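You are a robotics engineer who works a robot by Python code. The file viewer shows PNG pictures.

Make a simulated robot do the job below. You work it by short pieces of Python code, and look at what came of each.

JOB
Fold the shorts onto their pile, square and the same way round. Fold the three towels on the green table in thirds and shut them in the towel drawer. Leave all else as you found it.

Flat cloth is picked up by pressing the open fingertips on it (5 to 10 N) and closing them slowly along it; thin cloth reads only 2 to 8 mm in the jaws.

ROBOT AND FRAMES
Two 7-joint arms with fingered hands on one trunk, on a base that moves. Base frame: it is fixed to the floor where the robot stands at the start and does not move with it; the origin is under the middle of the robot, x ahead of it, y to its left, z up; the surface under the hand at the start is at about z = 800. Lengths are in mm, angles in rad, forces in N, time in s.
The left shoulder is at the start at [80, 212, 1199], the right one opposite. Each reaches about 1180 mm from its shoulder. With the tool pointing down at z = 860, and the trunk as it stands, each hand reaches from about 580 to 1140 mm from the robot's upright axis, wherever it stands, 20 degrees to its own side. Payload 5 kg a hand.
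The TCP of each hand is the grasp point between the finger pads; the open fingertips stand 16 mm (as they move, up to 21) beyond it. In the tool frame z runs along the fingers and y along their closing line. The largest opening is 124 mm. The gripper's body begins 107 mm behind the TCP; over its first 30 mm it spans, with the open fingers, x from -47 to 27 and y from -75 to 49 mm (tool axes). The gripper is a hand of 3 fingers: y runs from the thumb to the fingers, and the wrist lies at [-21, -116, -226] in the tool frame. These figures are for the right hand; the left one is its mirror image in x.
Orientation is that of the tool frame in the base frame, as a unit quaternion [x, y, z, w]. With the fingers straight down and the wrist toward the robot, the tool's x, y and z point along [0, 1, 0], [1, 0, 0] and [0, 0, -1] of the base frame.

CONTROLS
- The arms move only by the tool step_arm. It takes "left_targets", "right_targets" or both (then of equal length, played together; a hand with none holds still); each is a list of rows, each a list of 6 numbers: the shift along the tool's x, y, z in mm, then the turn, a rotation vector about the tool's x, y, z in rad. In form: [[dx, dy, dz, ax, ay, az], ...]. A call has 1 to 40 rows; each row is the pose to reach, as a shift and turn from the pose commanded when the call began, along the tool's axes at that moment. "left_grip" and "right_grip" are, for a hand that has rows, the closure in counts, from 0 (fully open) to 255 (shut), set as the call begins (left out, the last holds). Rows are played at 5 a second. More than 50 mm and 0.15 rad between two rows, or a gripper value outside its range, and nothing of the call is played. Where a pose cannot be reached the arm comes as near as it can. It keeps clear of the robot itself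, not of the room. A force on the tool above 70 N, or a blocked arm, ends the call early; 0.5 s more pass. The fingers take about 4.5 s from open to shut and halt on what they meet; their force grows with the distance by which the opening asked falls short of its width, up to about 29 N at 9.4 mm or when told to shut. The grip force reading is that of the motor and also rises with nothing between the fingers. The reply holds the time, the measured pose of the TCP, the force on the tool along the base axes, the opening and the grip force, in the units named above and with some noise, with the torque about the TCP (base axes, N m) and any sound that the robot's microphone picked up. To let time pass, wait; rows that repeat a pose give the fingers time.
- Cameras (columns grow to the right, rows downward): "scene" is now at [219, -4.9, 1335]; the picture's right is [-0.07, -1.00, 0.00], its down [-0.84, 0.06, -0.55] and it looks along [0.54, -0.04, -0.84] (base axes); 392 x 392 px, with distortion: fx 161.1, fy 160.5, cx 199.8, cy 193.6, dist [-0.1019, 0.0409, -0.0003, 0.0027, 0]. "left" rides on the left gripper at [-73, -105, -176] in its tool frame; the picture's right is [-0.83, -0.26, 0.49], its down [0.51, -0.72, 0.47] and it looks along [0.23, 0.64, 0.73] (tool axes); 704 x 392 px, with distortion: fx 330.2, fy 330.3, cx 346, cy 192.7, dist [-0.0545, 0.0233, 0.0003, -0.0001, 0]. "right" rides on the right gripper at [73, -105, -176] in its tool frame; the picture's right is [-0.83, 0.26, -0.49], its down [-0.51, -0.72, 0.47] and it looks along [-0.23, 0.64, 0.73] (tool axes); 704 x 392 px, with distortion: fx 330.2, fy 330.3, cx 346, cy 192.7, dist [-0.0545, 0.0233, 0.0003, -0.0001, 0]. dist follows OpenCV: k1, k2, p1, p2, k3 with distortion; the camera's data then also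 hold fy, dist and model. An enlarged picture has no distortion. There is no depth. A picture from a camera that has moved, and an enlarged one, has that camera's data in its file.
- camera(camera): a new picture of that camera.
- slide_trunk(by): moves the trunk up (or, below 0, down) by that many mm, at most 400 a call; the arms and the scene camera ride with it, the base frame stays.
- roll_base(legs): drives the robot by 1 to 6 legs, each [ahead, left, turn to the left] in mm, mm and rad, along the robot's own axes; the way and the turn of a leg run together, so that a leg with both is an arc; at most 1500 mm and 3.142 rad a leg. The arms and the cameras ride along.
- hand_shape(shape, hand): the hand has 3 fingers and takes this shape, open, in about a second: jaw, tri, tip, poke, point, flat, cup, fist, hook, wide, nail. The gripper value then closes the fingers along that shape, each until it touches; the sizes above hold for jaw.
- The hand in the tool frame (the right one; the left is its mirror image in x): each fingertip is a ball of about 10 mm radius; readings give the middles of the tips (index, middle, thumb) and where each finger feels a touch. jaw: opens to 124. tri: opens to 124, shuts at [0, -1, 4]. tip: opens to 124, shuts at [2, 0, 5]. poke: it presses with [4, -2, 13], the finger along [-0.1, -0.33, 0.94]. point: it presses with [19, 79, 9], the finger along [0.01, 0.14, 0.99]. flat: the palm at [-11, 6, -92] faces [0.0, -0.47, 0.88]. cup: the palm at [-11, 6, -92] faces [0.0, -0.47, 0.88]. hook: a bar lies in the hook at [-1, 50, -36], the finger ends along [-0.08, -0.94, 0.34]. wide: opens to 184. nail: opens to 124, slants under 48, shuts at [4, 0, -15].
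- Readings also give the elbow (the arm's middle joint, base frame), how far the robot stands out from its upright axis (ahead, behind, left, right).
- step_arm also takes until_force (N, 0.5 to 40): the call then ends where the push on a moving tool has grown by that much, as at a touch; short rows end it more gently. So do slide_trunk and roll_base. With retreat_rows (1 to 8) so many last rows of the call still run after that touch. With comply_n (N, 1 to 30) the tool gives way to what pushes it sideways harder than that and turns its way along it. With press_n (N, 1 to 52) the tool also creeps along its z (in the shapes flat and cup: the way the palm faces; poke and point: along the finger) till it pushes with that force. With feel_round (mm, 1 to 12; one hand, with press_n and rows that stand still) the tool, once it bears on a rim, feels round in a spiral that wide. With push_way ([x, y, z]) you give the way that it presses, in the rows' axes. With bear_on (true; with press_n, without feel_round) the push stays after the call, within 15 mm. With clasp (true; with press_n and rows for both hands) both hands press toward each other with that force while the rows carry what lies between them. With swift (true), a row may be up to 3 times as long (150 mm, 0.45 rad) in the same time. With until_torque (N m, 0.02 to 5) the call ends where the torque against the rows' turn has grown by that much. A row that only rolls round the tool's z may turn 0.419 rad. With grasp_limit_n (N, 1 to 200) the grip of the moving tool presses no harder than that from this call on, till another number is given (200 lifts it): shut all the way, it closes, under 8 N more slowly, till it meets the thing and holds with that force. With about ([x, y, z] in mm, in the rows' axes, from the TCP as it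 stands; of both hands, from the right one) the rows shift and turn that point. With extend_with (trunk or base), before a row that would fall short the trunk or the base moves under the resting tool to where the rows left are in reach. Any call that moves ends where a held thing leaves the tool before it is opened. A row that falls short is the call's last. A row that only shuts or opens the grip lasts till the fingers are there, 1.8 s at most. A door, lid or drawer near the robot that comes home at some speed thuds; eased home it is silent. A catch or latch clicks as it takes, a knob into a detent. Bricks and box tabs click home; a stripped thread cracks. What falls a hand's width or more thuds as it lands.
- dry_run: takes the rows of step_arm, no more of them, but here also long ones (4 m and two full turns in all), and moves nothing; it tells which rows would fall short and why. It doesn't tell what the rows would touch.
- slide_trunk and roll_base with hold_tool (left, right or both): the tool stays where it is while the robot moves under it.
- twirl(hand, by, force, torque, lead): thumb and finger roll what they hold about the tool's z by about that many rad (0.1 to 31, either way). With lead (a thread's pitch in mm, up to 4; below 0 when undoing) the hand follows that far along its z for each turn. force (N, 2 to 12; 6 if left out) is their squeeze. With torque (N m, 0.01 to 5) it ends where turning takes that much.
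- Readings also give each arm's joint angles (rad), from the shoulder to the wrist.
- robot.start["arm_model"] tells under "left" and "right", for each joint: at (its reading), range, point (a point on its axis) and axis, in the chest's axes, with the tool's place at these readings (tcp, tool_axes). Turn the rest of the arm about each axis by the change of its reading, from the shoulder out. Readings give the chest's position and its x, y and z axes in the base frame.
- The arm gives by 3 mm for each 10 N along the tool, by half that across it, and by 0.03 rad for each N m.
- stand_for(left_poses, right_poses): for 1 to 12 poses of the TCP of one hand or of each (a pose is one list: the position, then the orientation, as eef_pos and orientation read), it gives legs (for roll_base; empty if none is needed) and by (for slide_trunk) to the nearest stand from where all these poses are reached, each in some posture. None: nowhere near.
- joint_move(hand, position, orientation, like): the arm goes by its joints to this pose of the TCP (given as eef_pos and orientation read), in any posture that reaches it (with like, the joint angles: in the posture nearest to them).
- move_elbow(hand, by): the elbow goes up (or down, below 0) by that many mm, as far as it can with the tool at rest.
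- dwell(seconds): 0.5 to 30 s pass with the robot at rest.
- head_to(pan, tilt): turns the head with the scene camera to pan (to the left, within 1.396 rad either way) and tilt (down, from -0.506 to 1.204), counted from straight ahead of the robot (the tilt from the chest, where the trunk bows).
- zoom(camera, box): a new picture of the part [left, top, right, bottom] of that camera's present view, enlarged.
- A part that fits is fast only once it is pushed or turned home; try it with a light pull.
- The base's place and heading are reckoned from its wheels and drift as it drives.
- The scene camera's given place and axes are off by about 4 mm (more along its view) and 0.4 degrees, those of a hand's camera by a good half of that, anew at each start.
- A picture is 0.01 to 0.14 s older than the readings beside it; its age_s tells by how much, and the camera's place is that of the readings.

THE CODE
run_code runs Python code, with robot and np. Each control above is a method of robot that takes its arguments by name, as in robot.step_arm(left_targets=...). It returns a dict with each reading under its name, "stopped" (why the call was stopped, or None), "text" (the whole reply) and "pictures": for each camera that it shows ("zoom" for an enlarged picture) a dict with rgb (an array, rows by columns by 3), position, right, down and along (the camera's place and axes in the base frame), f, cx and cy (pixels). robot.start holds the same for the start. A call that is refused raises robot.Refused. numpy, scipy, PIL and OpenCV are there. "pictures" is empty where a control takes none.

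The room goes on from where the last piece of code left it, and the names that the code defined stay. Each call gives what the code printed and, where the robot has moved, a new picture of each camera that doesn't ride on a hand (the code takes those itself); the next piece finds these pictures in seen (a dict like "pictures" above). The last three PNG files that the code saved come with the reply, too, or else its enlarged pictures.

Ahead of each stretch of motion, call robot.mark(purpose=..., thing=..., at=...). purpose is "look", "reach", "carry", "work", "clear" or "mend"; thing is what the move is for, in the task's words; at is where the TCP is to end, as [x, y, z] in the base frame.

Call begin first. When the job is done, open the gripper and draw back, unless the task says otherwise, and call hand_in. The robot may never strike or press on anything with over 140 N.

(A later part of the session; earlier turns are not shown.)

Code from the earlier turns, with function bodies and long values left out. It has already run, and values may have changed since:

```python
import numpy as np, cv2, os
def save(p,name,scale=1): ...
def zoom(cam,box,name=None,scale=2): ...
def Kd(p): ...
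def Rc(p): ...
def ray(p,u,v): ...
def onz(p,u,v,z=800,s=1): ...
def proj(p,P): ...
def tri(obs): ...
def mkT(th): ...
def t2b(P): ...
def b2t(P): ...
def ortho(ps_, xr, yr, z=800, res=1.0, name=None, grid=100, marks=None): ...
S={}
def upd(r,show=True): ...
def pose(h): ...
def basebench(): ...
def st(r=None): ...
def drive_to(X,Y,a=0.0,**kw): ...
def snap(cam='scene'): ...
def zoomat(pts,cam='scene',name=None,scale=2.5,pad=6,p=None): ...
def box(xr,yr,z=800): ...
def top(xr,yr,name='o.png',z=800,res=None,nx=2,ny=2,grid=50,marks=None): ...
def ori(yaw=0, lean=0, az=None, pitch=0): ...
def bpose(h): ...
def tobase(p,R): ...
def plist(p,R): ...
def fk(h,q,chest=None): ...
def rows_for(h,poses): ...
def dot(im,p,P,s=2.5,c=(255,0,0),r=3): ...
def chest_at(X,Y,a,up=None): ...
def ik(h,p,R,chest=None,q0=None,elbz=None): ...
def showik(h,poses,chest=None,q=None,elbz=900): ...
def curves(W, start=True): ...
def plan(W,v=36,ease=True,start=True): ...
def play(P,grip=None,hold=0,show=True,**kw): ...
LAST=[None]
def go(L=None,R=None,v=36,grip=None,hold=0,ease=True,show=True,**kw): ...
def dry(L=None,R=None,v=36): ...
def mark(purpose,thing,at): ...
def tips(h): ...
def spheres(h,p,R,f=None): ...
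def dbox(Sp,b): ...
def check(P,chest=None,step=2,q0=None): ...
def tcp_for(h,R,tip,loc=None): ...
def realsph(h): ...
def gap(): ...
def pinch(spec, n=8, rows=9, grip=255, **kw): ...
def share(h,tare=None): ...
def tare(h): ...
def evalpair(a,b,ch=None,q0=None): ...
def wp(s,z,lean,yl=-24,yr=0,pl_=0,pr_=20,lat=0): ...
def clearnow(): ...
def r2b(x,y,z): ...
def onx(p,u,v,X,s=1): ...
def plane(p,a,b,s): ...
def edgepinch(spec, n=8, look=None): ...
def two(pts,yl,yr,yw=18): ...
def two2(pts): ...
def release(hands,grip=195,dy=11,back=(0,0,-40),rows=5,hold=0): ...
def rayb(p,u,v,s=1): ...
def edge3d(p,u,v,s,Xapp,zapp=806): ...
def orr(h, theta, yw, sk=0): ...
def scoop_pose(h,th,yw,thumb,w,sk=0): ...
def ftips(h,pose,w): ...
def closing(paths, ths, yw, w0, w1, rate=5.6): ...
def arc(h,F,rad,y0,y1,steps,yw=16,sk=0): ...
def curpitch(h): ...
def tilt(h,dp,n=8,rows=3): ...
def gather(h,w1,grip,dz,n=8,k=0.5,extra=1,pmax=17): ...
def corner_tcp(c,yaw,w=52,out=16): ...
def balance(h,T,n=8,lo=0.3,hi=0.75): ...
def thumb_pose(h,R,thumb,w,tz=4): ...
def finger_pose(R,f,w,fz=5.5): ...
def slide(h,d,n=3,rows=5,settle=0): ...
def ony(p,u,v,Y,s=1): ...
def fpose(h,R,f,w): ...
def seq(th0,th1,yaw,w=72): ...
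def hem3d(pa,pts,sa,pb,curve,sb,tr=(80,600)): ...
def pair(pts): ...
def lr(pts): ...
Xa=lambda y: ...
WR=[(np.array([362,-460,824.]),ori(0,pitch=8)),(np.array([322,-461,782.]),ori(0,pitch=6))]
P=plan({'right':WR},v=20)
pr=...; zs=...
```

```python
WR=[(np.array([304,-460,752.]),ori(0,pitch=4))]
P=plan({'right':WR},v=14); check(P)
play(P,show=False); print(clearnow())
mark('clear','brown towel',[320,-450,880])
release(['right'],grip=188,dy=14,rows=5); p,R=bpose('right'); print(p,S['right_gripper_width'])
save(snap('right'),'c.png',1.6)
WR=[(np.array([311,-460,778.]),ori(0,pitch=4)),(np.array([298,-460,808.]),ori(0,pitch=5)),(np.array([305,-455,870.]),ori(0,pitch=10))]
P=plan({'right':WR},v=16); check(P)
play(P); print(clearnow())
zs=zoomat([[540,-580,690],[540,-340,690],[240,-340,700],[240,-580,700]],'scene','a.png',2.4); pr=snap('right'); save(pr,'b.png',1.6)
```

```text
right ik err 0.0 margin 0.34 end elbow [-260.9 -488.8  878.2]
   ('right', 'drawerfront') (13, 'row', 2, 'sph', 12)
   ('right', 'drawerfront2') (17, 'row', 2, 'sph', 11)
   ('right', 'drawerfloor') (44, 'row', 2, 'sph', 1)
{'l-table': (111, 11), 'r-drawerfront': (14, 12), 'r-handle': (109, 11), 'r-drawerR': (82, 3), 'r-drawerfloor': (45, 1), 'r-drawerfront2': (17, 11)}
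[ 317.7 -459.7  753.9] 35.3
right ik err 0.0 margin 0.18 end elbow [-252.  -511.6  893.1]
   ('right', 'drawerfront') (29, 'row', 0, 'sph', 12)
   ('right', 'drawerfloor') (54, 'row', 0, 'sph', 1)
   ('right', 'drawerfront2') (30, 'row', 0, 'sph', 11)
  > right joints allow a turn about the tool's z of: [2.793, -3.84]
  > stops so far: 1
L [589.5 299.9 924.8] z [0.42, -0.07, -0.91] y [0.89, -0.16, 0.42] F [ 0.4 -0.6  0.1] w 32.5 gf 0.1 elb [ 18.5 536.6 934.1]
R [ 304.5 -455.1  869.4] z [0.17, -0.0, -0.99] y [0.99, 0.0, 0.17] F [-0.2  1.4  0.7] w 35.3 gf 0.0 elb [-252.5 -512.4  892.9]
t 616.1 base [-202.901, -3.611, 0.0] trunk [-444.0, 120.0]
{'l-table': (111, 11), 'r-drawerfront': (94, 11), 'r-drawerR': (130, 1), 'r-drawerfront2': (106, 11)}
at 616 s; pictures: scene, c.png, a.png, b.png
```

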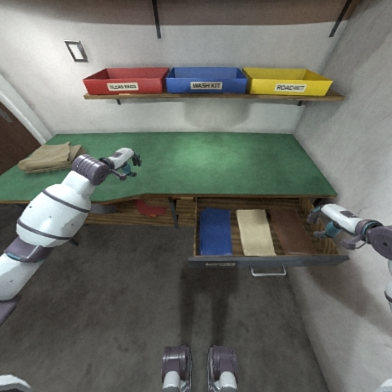

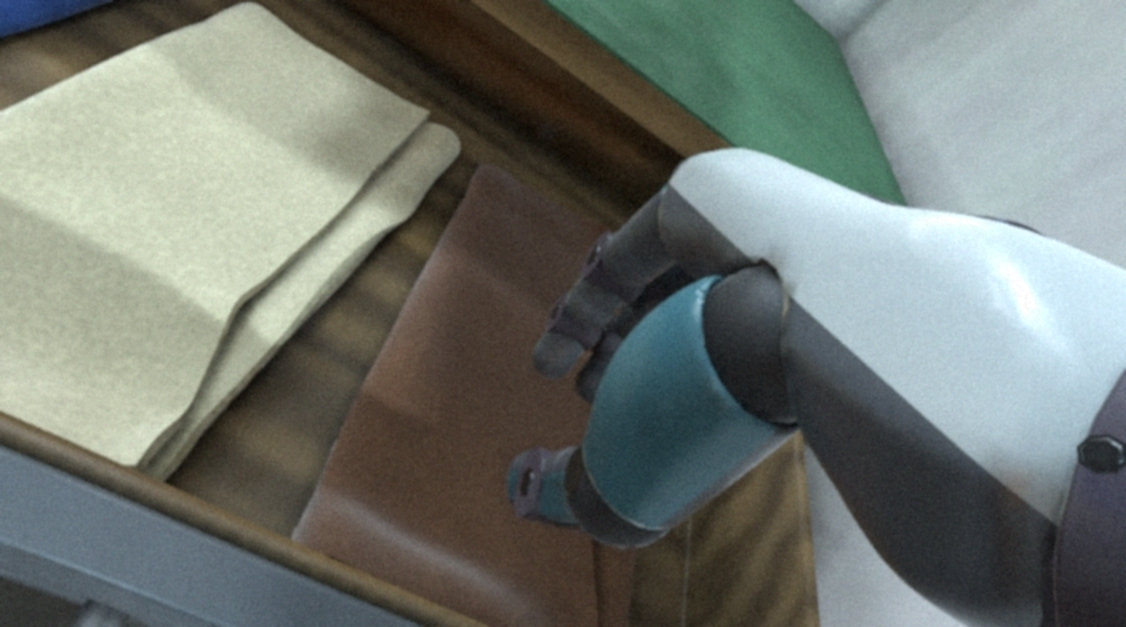

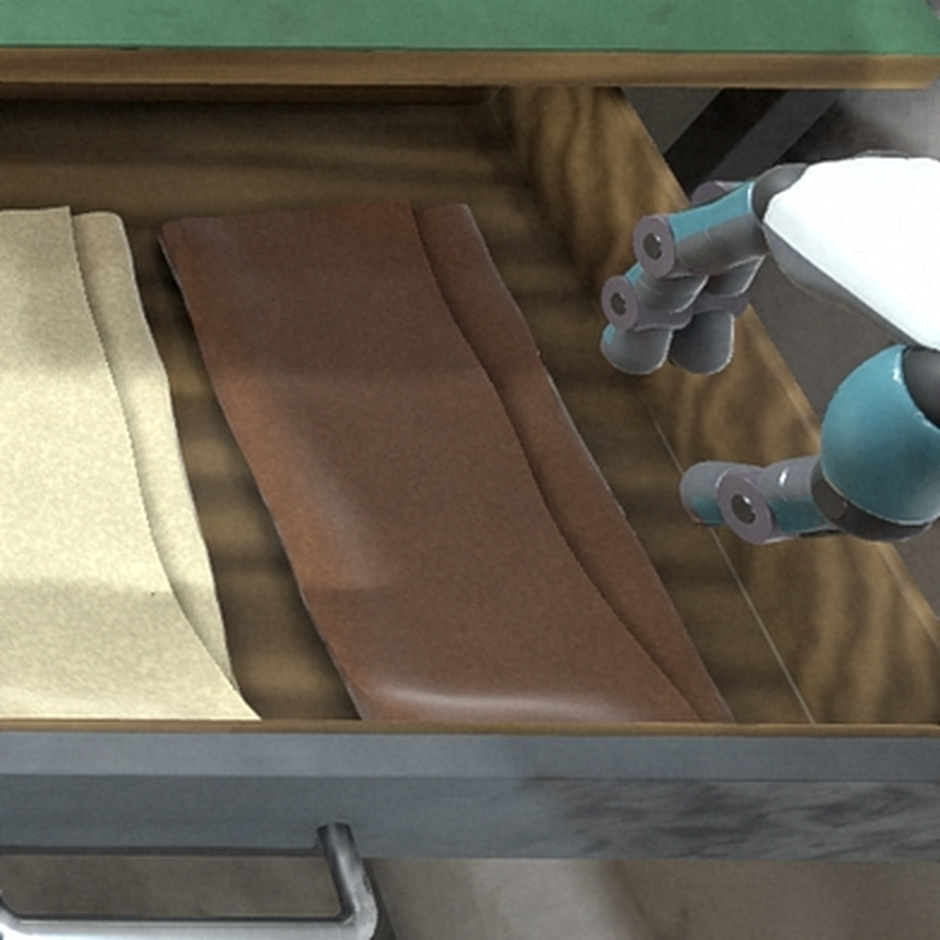

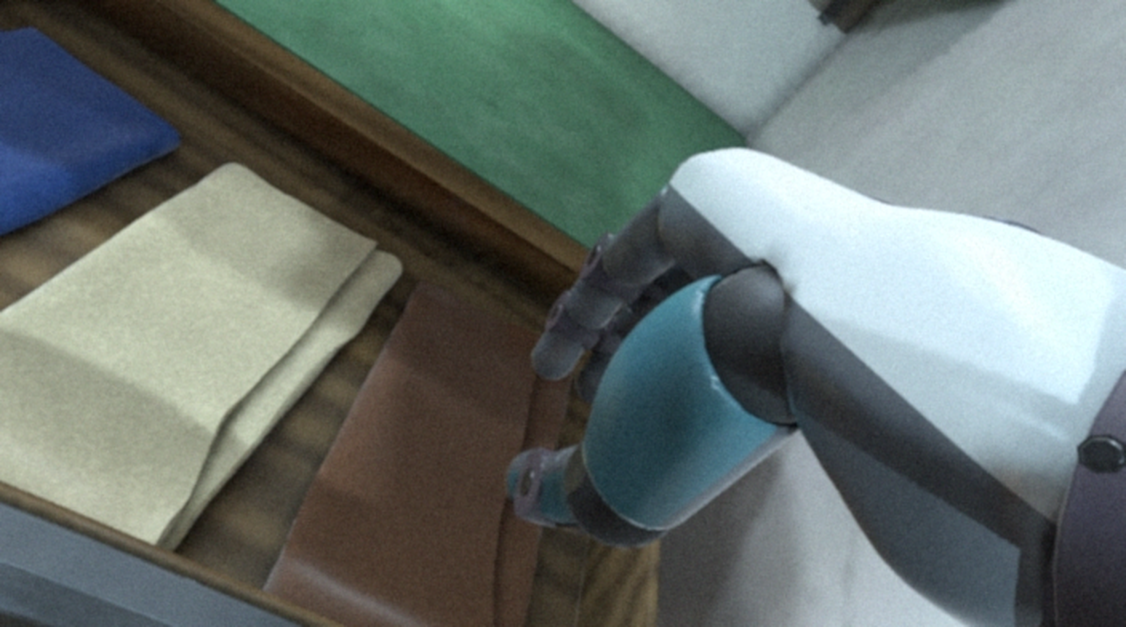

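```python
Tr=top((210,570),(-600,40),name='a.png',z=708,nx=1,ny=3)
zoom('right',[130,300,380,392],'b.png',1.6)
zoomat(box((240,320),(-560,-370),708),'scene','c.png',2.4)
print(b2t(snap('right')['position']),b2t(snap()['position']))
```

```text
[ 170.9 -381.5 1024.2] [   6.8   -2.2 1401. ]
at 616 s; pictures: a.png, b.png, c.png
```

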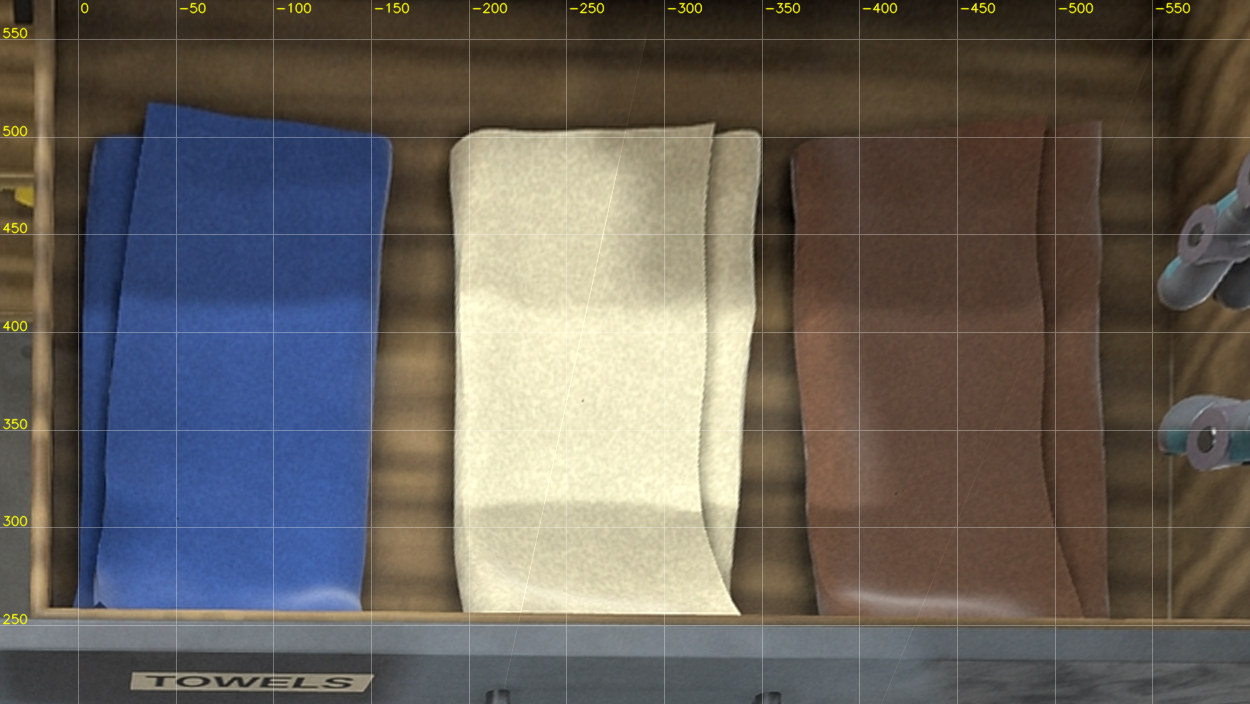

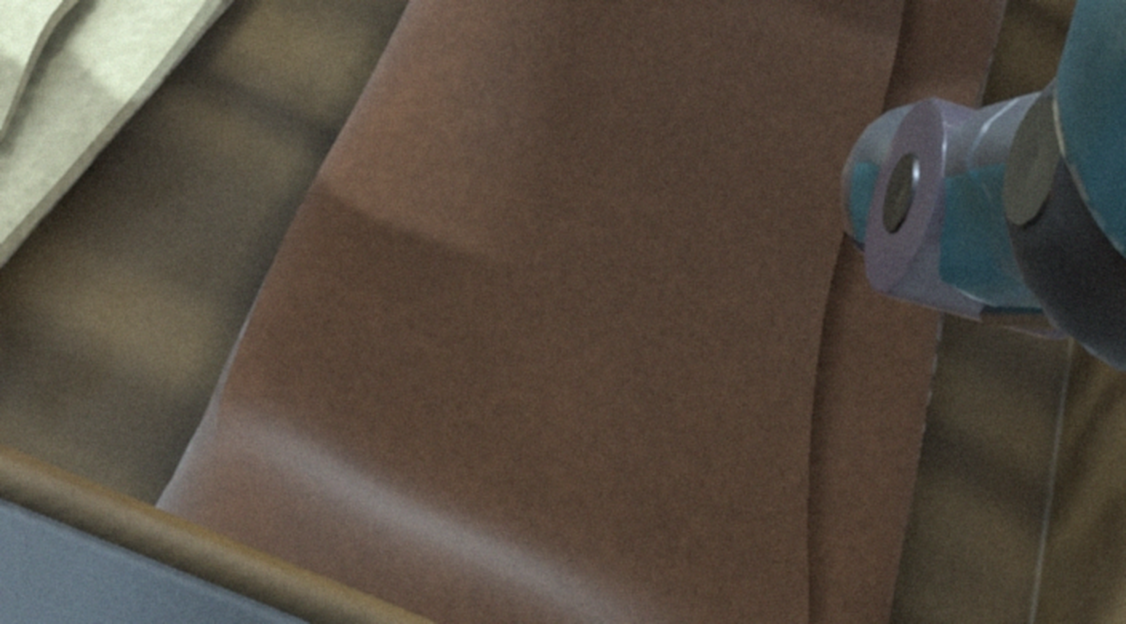

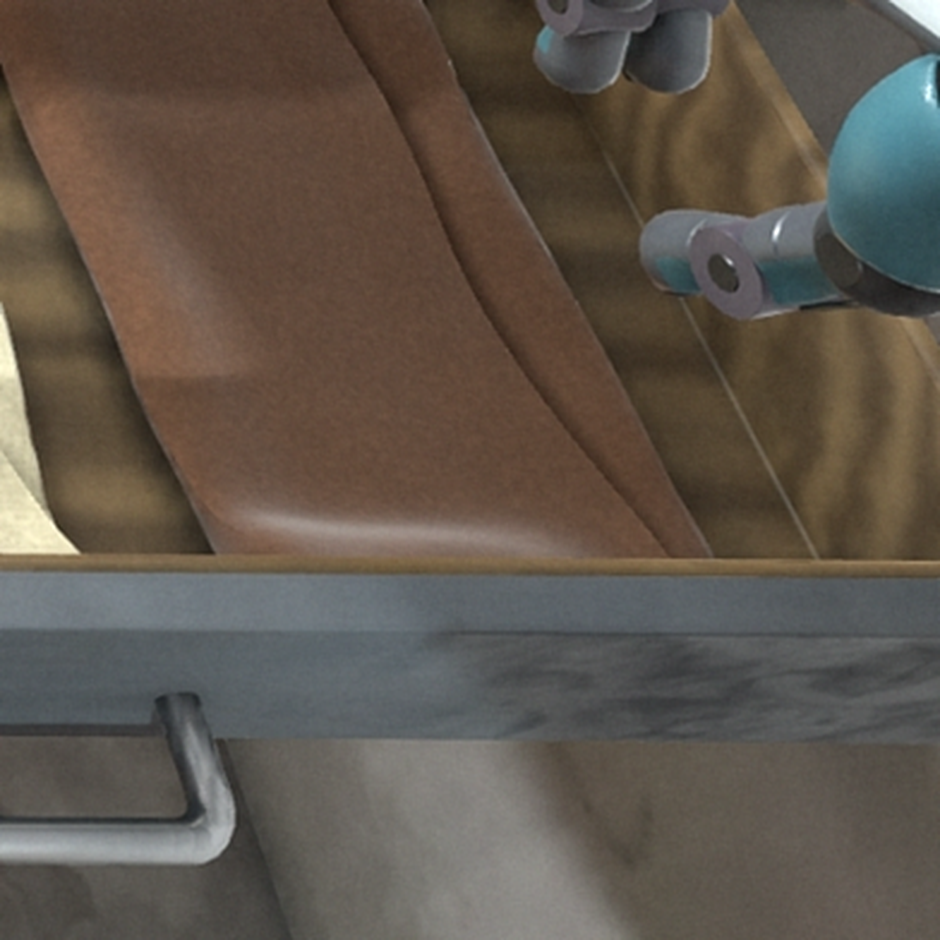

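```python
zh=zoomat(box((150,230),(-370,-195),715),'scene','a.png',2.4)
WR=[(np.array([240,-405,868.]),ori(0,pitch=24)),(np.array([160,-335,822.]),ori(0,pitch=46)),(np.array([126,-292,755.]),ori(0,pitch=64)),(np.array([134,-283,724.]),ori(0,pitch=68))]
P=plan({'right':WR},v=34); check(P,step=1); print(len(P['right'])); print(dry(R=WR))
q=None
for p_,R_ in P['right'][::2]+[P['right'][-1]]+[(np.array([x,-283,712.]),ori(0,pitch=68)) for x in (175,260,340,420,505)]:
    q,f,e,m=ik('right',p_,R_,None,q); print(np.round(p_),np.round(f['pts'][3]),np.round(f['pts'][5]),round(m.min(),2),m.argmin()+1,round(e,1))
```

```text
right ik err 8.4 margin 0.00 end elbow [-479.5 -362.8  951.2]
   ('right', 'drawerfront') (44, 'row', 6, 'sph', 1)
   ('right', 'handle') (11, 'row', 11, 'sph', 1)
12
dry 11 rows: right hand would fall short: row 3, 4, 5 (row 3: joint 4 at its end (1 is at the shoulder); short by 5.0 mm and 0.017 rad; another posture of the arm reaches the last pose; with extend_with the robot looks for a place from which the rows are in reach)
False
[ 289. -444.  869.] [-279. -492.  887.] [ 126. -465. 1063.] 0.13 4 0.0
[ 239. -404.  868.] [-378. -406.  884.] [  41. -426. 1026.] 0.0 4 0.1
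[ 194. -367.  851.] [-470. -346.  933.] [ -31. -392.  962.] 0.0 4 5.4
[ 158. -333.  820.] [-517. -345.  991.] [ -85. -354.  890.] 0.08 4 0.1
[ 132. -304.  781.] [-518. -355.  997.] [-121. -326.  803.] 0.26 4 0.0
[ 130. -286.  735.] [-492. -349.  960.] [-123. -307.  718.] 0.46 4 0.0
[ 134. -283.  724.] [-483. -348.  949.] [-118. -304.  701.] 0.51 4 0.0
[ 175. -283.  712.] [-455. -346.  918.] [ -77. -304.  689.] 0.55 4 0.0
[ 260. -283.  712.] [-396. -342.  868.] [   8. -304.  689.] 0.59 4 0.0
[ 340. -283.  712.] [-331. -337.  830.] [  88. -304.  689.] 0.66 4 0.0
[ 420. -283.  712.] [-260. -332.  802.] [ 168. -304.  689.] 0.66 2 0.0
[ 505. -283.  712.] [-179. -328.  786.] [ 253. -304.  689.] 0.65 2 0.0
at 616 s; pictures: scene, a.png
```

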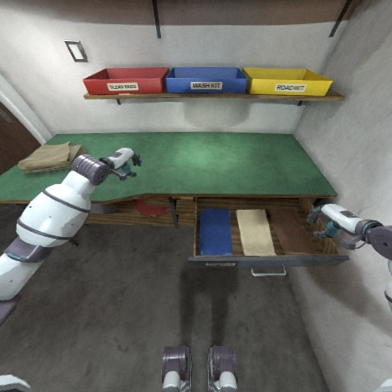

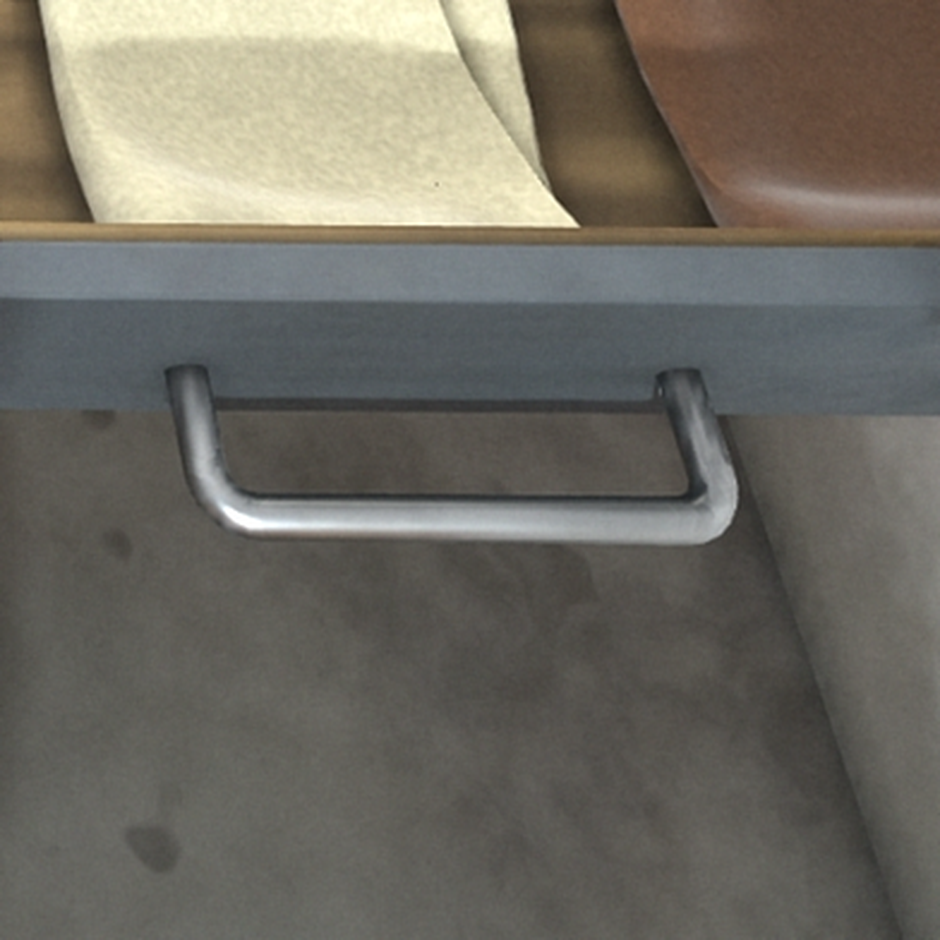

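```python
print('bar',b2t(onz(zh,470,518,715,2.4)),'posts',b2t(onz(zh,187,378,715,2.4)),b2t(onz(zh,682,383,715,2.4)),'panel top',b2t(onz(zh,470,303,783,2.4)))
WR=[(np.array([275,-442,852.]),ori(0,pitch=28)),(np.array([205,-405,835.]),ori(0,pitch=52)),(np.array([145,-338,792.]),ori(0,pitch=65)),(np.array([128,-292,746.]),ori(0,pitch=68)),(np.array([136,-283,724.]),ori(0,pitch=68))]
P=plan({'right':WR},v=34); check(P,step=1); print(len(P['right'])); ok=dry(R=WR)
if ok:
    mark('reach','towel drawer',[175,-283,712]); play(P,grip=168); print(tips('right'),clearnow())
    pr=snap('right'); save(pr,'b.png',1.6); zh2=zoomat(box((110,230),(-370,-195),715),'scene','a.png',2.4)
```

```text
bar [ 175.6 -280.8  715. ] posts [ 211.4 -212.6  715. ] [ 209.8 -349.9  715. ] panel top [ 209.1 -268.1  783. ]
right ik err 0.0 margin 0.13 end elbow [-475.2 -373.5  951.8]
   ('right', 'drawerfront') (33, 'row', 8, 'sph', 0)
   ('right', 'drawerfront2') (56, 'row', 7, 'sph', 0)
   ('right', 'handle') (9, 'row', 13, 'sph', 1)
14
dry 14 rows: every row is in reach
  > right joints allow a turn about the tool's z of: [1.047, -2.967]
  > stops so far: 1
L [589.4 299.9 925.2] z [0.42, -0.08, -0.91] y [0.89, -0.16, 0.42] F [-0.1 -0.3  0.2] w 32.5 gf 0.0 elb [ 18.5 536.6 934.1]
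R [ 136.7 -283.   724.1] z [0.93, 0.0, -0.37] y [0.37, -0.01, 0.93] F [-0.7  0.3  0.3] w 43.1 gf 0.0 elb [-461.3 -406.2  956. ]
t 619.4 base [-202.943, -3.702, 0.0] trunk [-444.0, 120.0]
[[ 151.5 -275.3  751. ]
 [ 152.2 -298.1  752. ]
 [ 127.7 -282.9  693.3]] {'l-table': (111, 11), 'r-drawerfront': (49, 1), 'r-handle': (8, 1), 'r-drawerfloor': (82, 1), 'r-drawerfront2': (70, 1)}
at 619 s; pictures: scene, b.png, a.png
```

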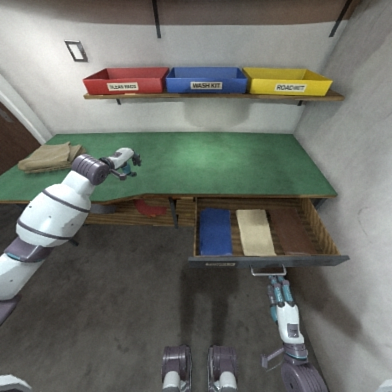

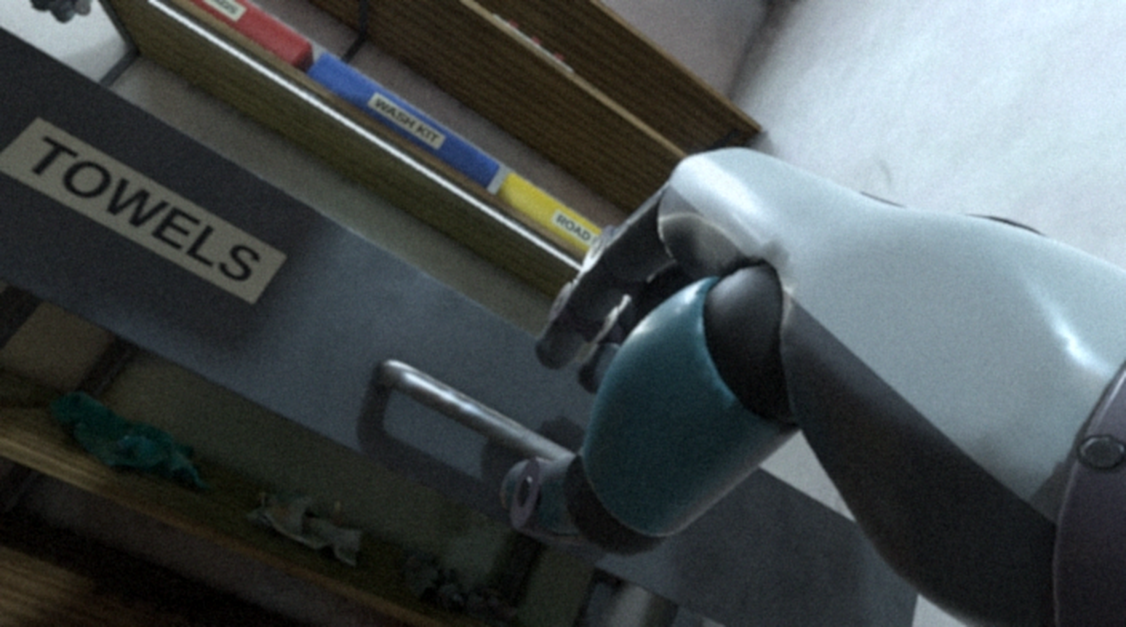

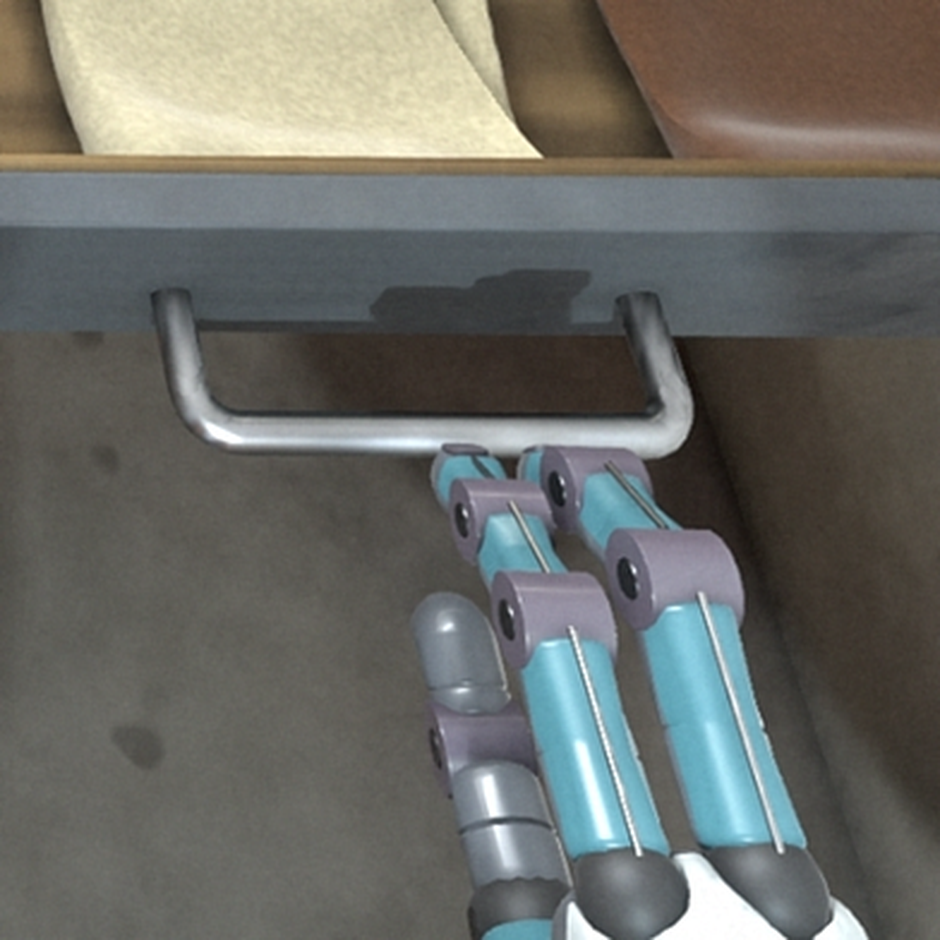

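```python
hem3d(pr,[(420,386),(480,418),(540,450)],1.6,zh2,[(230,431),(350,433),(500,435),(660,437)],2.4)
X,e=tri([(pr,390,373,1.6),(zh2,205,422,2.4)]); print(b2t(X),e)
print('index seen',np.round(proj(zh2,t2b(tips('right')))*2.4))
for Xb in (172,176,180): print(Xb,[np.round(onx(pr,u,v,Xb,1.6)).tolist() for u,v in [(420,386),(540,450)]])
```

```text
(420, 386) [ 176. -232.  714.] 0.3
(480, 418) [ 176. -262.  714.] 0.2
(540, 450) [ 175. -295.  714.] 0.4
[ 179.2 -216.7  713. ] [0.9, 0.9]
index seen [[490. 496.]
 [577. 492.]
 [471. 643.]]
172 [[172.0, -231.0, 714.0], [172.0, -294.0, 713.0]]
176 [[176.0, -232.0, 714.0], [176.0, -295.0, 714.0]]
180 [[180.0, -232.0, 714.0], [180.0, -297.0, 714.0]]
at 619 s; pictures: none, as the robot has not moved
```

```python
R68=ori(0,pitch=68)
WR=[(np.array([158,-282,715.]),R68),(np.array([179,-282,711.5]),R68)]
P=plan({'right':WR},v=16)
if dry(R=WR):
    play(P,show=True)
    if abs(b2t(S['right_wrist_force'])).max()<3:
        r=robot.step_arm(right_targets=[[0,0,0,0,0,0]],right_grip=255); upd(r); LAST[0]=r
    print(tips('right')); save(snap('right'),'b.png',1.6)
```

```text
dry 2 rows: every row is in reach
  > right joints allow a turn about the tool's z of: [1.047, -4.712]
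  > stops so far: 1
L [589.6 299.8 924.8] z [0.41, -0.08, -0.91] y [0.89, -0.16, 0.42] F [-0.2 -0.8  0.2] w 32.5 gf 0.0 elb [ 18.5 536.6 934.1]
R [ 179.3 -282.   710.8] z [0.93, 0.0, -0.38] y [0.38, 0.0, 0.93] F [-0.2  0.3  0.3] w 43.1 gf 0.1 elb [-435.4 -400.3  925. ]
t 620.4 base [-202.901, -3.611, 0.0] trunk [-444.0, 120.0]
  > right joints allow a turn about the tool's z of: [1.047, -4.712]
  > stops so far: 1
L [589.4 299.9 925. ] z [0.42, -0.08, -0.91] y [0.89, -0.16, 0.42] F [-0.1 -0.4  0.1] w 32.5 gf 0.0 elb [ 18.5 536.6 934.1]
R [ 179.1 -282.   711.1] z [0.93, 0.0, -0.38] y [0.38, 0.0, 0.93] F [0.5 0.1 1.4] w 6.5 gf 5.8 elb [-435.4 -400.4  926. ]
t 622.7 base [-202.901, -3.611, 0.002] trunk [-444.0, 120.0]
[[ 189.6 -273.7  720.2]
 [ 188.8 -297.   721. ]
 [ 176.  -281.6  694.4]]
at 623 s; pictures: scene, b.png
```

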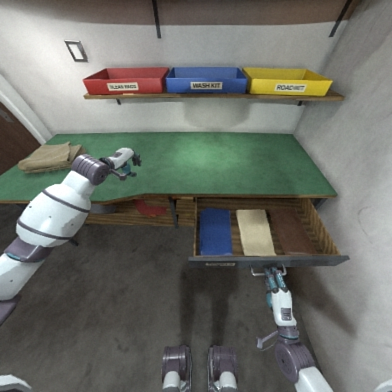

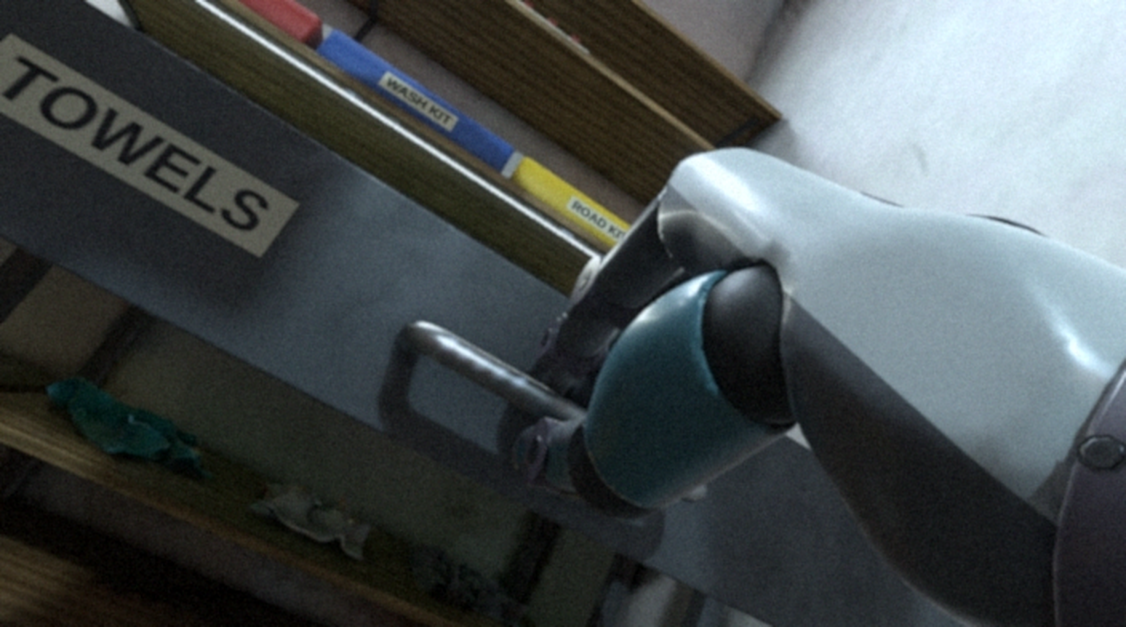

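```python
p,R=bpose('right')
WR=[(np.array([478,-282.5,712.5]),R)]
P=plan({'right':WR},v=22); print(len(P['right']))
if dry(R=WR):
    mark('work','towel drawer',[509,-282,712]); r=play(P,comply_n=6)
    print(tips('right'))
    if not r.get('stopped'):
        p,R=bpose('right'); d=R.inv().apply([1.,0,0])
        r=robot.step_arm(right_targets=[[*map(float,d*3.5*(i+1)),0,0,0] for i in range(14)],until_force=7); upd(r); LAST[0]=r
    print(tips('right'))
    zoomat(box((470,560),(-620,60),740),'scene','a.png',2.4); save(snap('right'),'b.png',1.6)
```

```text
15
dry 10 rows: every row is in reach
  > right joints allow a turn about the tool's z of: [0.698, -5.585]
  > stops so far: 1
L [589.7 299.7 924.8] z [0.42, -0.07, -0.91] y [0.89, -0.16, 0.42] F [-0.3 -0.3  0.6] w 32.5 gf 0.2 elb [ 18.5 536.6 934.1]
R [ 477.6 -283.1  707.6] z [0.93, 0.0, -0.37] y [0.37, 0.0, 0.93] F [-3.  -1.3 -0.1] w 4.7 gf 29.1 elb [-199.  -363.4  797.9]
t 626.1 base [-202.901, -3.611, 0.002] trunk [-444.0, 120.0]
[[ 480.7 -278.   710.8]
 [ 479.2 -298.1  710. ]
 [ 476.1 -284.9  699.6]]
  > right joints allow a turn about the tool's z of: [2.967, -5.585]
  > stops so far: 1
L [589.8 299.4 924.8] z [0.42, -0.07, -0.91] y [0.89, -0.16, 0.42] F [ 0.1 -0.4  0.4] w 32.5 gf 0.0 elb [ 18.5 536.6 934.1]
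R [ 526.4 -283.2  707.8] z [0.93, 0.0, -0.37] y [0.37, 0.0, 0.93] F [-3.4 -0.9 -0.2] w 4.7 gf 29.6 elb [-152.1 -358.1  792. ]
t 629.3 base [-202.901, -3.611, 0.0] trunk [-444.0, 120.0]
[[ 529.5 -278.1  711. ]
 [ 528.1 -298.2  710.2]
 [ 525.  -285.1  699.8]]
at 629 s; pictures: scene, a.png, b.png
```

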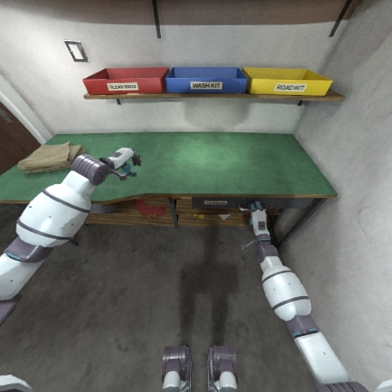

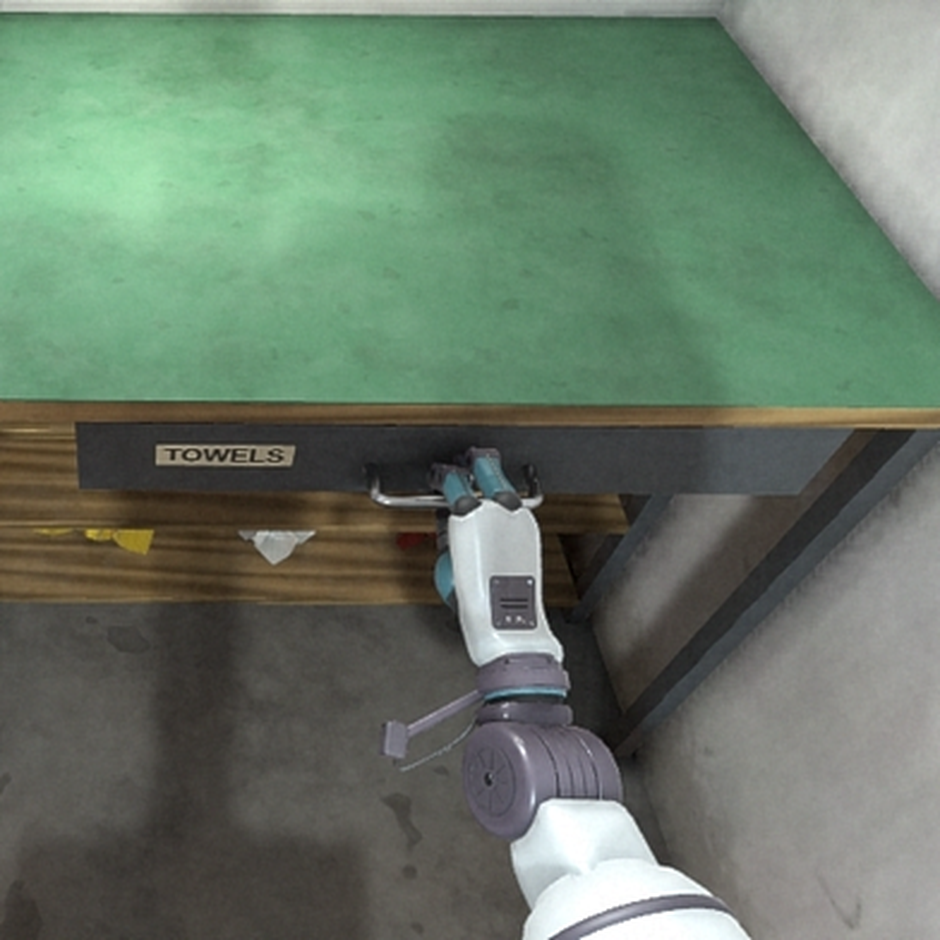

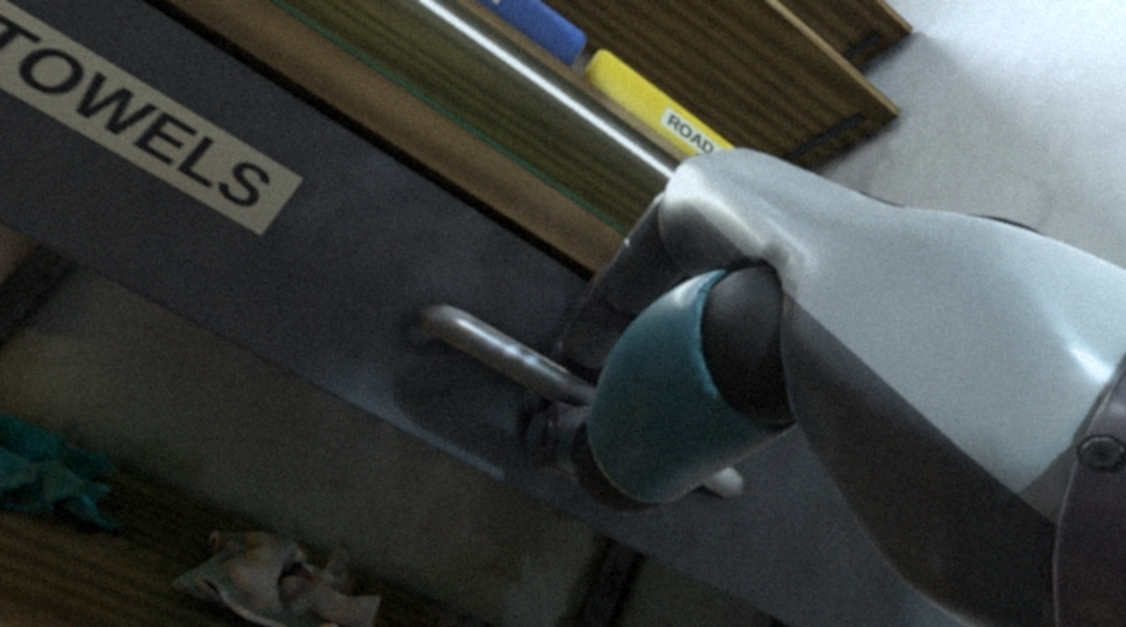

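```python
pr=snap('right'); print('bar now',b2t(onz(pr,480,343,714,1.6)))
p,R=bpose('right'); d=R.inv().apply([1.,0,0])
r=robot.step_arm(right_targets=[[*map(float,d*2.5*(i+1)),0,0,0] for i in range(12)],until_force=6); upd(r); LAST[0]=r
print(tips('right'))
zs=zoomat(box((490,560),(-400,60),740),'scene','a.png',2.4); pr=snap('right'); save(pr,'b.png',1.6)
```

```text
bar now [ 503.3 -237.4  714. ]
STOPPED: stopped in row 3 (right hand): the force on the tool changed by as much as was asked; the commanded pose now lies on the row's line, as far along as the tool got
  > right joints allow a turn about the tool's z of: [2.967, -5.585]
  > heard: thud
  > stops so far: 1
  > stopped in row 3 (right hand): the force on the tool changed by as much as was asked; the commanded pose now lies on the row's line, as far along as the tool got
L [589.4 299.8 925. ] z [0.42, -0.07, -0.91] y [0.89, -0.16, 0.42] F [-0.2 -0.4  0.1] w 32.5 gf 0.0 elb [ 18.5 536.6 934.1]
R [ 529.2 -283.5  707.6] z [0.93, 0.0, -0.37] y [0.37, 0.0, 0.93] F [-4.1  0.8  0. ] w 3.7 gf 28.8 elb [-148.3 -358.7  792. ]
t 630.5 base [-202.901, -3.611, 0.002] trunk [-443.0, 120.0]
[[ 532.2 -278.4  710.8]
 [ 531.5 -299.   710.7]
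 [ 527.7 -285.3  699.6]]
at 630 s; pictures: scene, a.png, b.png
```

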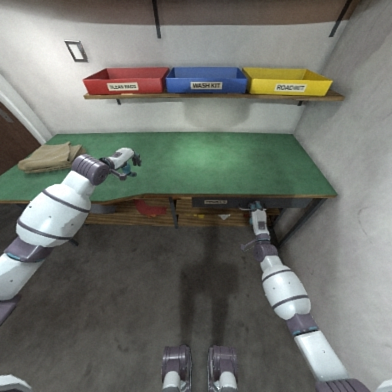

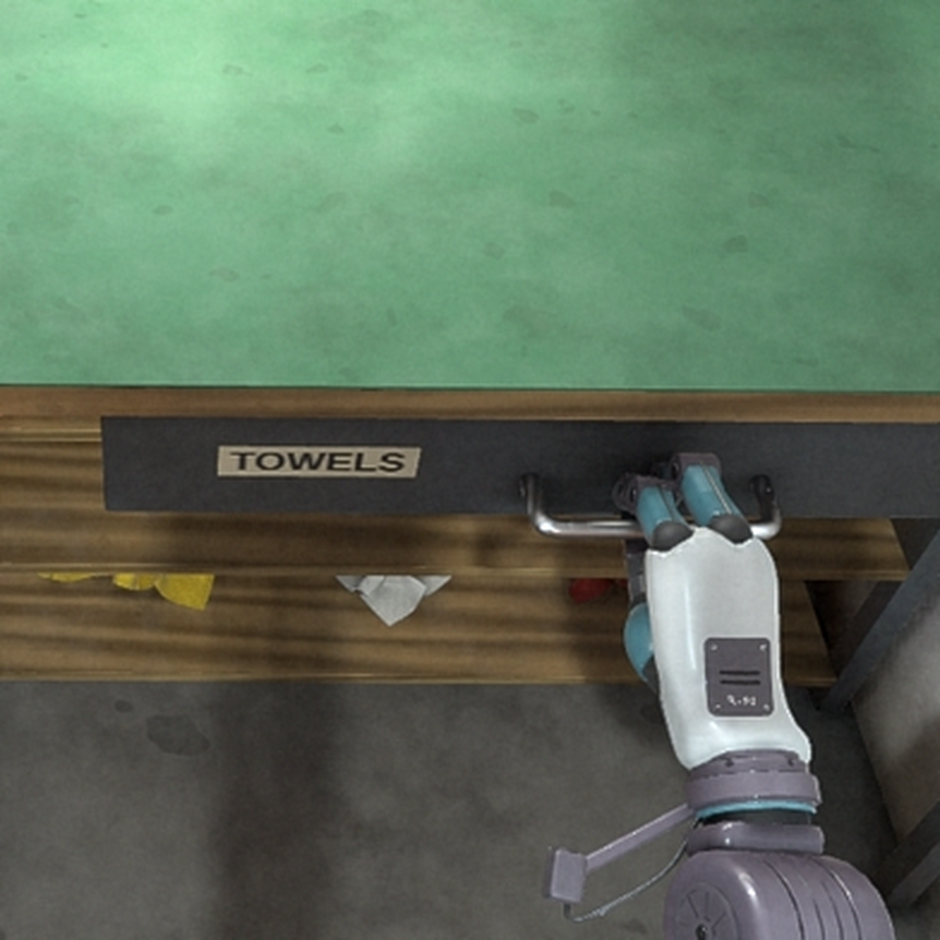

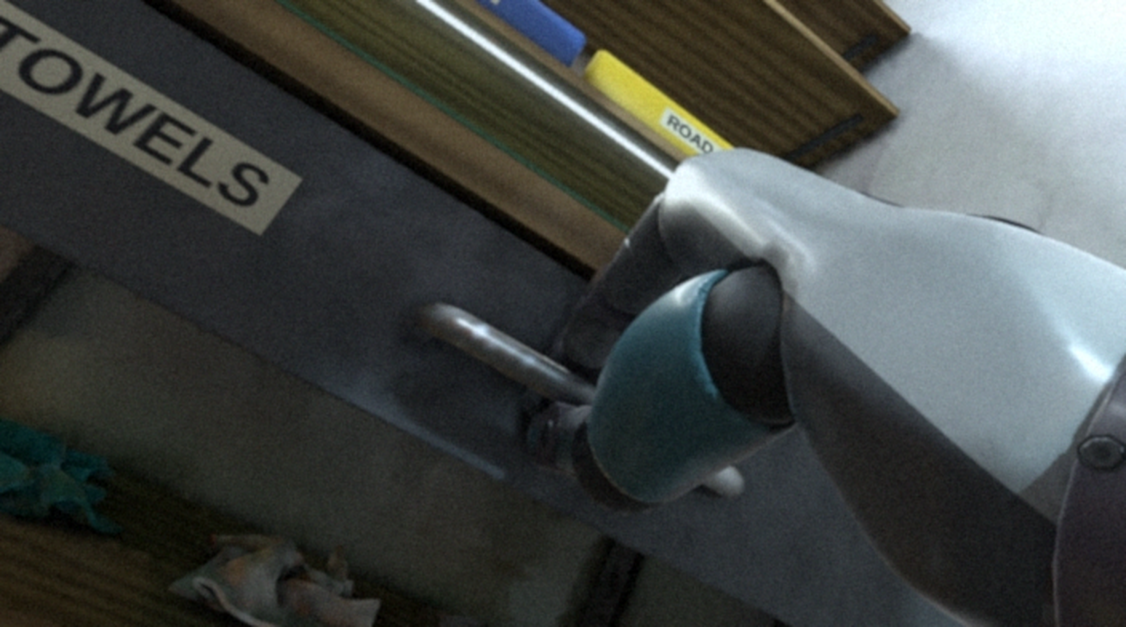

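```python
p,R=bpose('right'); zt=R.apply([0,0,1.])
Pp=[(p+[-x,0,0.15*x],R) for x in (1,2.5,4,6,8,9.5,10.5)]
mark('clear','towel drawer',[380,-300,800])
r=play({'right':Pp},grip=168); print(tips('right'))
if S['right_gripper_width']>34 and not r.get('stopped'):
    p,R=bpose('right'); pl_,Rl_=bpose('left')
    WR=[(p-zt*45,R),(np.array([430,-290,755.]),ori(0,pitch=62)),(np.array([380,-300,800.]),ori(0,pitch=52))]
    WL=[(pl_+[-25,0,3],Rl_),(pl_+[-85,0,8],ori(-8,pitch=30)),(np.array([440,300,935.]),ori(-6,pitch=36))]
    P=plan({'left':WL,'right':WR},v=26); check(P,step=1)
    if dry(L=WL,R=WR): play(P,grip={'left':60,'right':90})
    print(clearnow())
    zs=zoomat(box((490,560),(-620,60),740),'scene','a.png',2.4); pr=snap('right'); save(pr,'b.png',1.6); save(snap(),'c.png',2.4)
```

```text
> right joints allow a turn about the tool's z of: [2.793, -5.585]
  > stops so far: 1
L [588.8 300.3 925.6] z [0.42, -0.08, -0.91] y [0.89, -0.16, 0.42] F [-0.  -0.3  0.4] w 32.5 gf 0.0 elb [ 18.5 536.6 934.1]
R [ 515.9 -282.   711.2] z [0.93, 0.0, -0.36] y [0.36, 0.0, 0.93] F [-10.6   1.   -0.9] w 44.3 gf 0.1 elb [-161.9 -357.2  793.1]
t 632.6 base [-202.901, -3.611, 0.002] trunk [-443.0, 120.0]
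[[ 531.5 -273.   740.1]
 [ 533.6 -298.5  740.6]
 [ 507.1 -281.9  679.7]]
left ik err 0.0 margin 0.18 end elbow [-152.9  533.8  896. ]
right ik err 0.0 margin 0.34 end elbow [-307.9 -277.8  806.5]
   ('right', 'table') (23, 'row', 0, 'sph', 3)
   ('right', 'drawerfront') (-56, 'row', 1, 'sph', 14)
   ('right', 'handle') (-56, 'row', 2, 'sph', 14)
   ('right', 'drawerfloor') (-56, 'row', 0, 'sph', 14)
   ('right', 'drawerfront2') (-55, 'row', 1, 'sph', 14)
   arms apart 471
dry 7 rows: every row is in reach
  > left joints allow a turn about the tool's z of: [0.873, -2.443]
  > right joints allow a turn about the tool's z of: [0.0, -5.236]
  > stops so far: 1
L [440.1 300.3 935. ] z [0.58, -0.06, -0.81] y [0.8, -0.09, 0.59] F [-0.3 -1.2  0.1] w 94.5 gf 0.1 elb [-152.1  538.7  900.9]
R [ 383.8 -300.3  799.8] z [0.78, -0.0, -0.62] y [0.62, -0.0, 0.78] F [0.1 0.4 0.2] w 79.4 gf 0.2 elb [-302.  -268.9  802.9]
t 634.7 base [-202.901, -3.611, 0.0] trunk [-443.0, 120.0]
{'r-drawerfront': (29, 15), 'r-handle': (73, 14), 'r-drawerfloor': (78, 11), 'r-drawerfront2': (46, 13)}
at 635 s; pictures: scene, a.png, b.png, c.png
```

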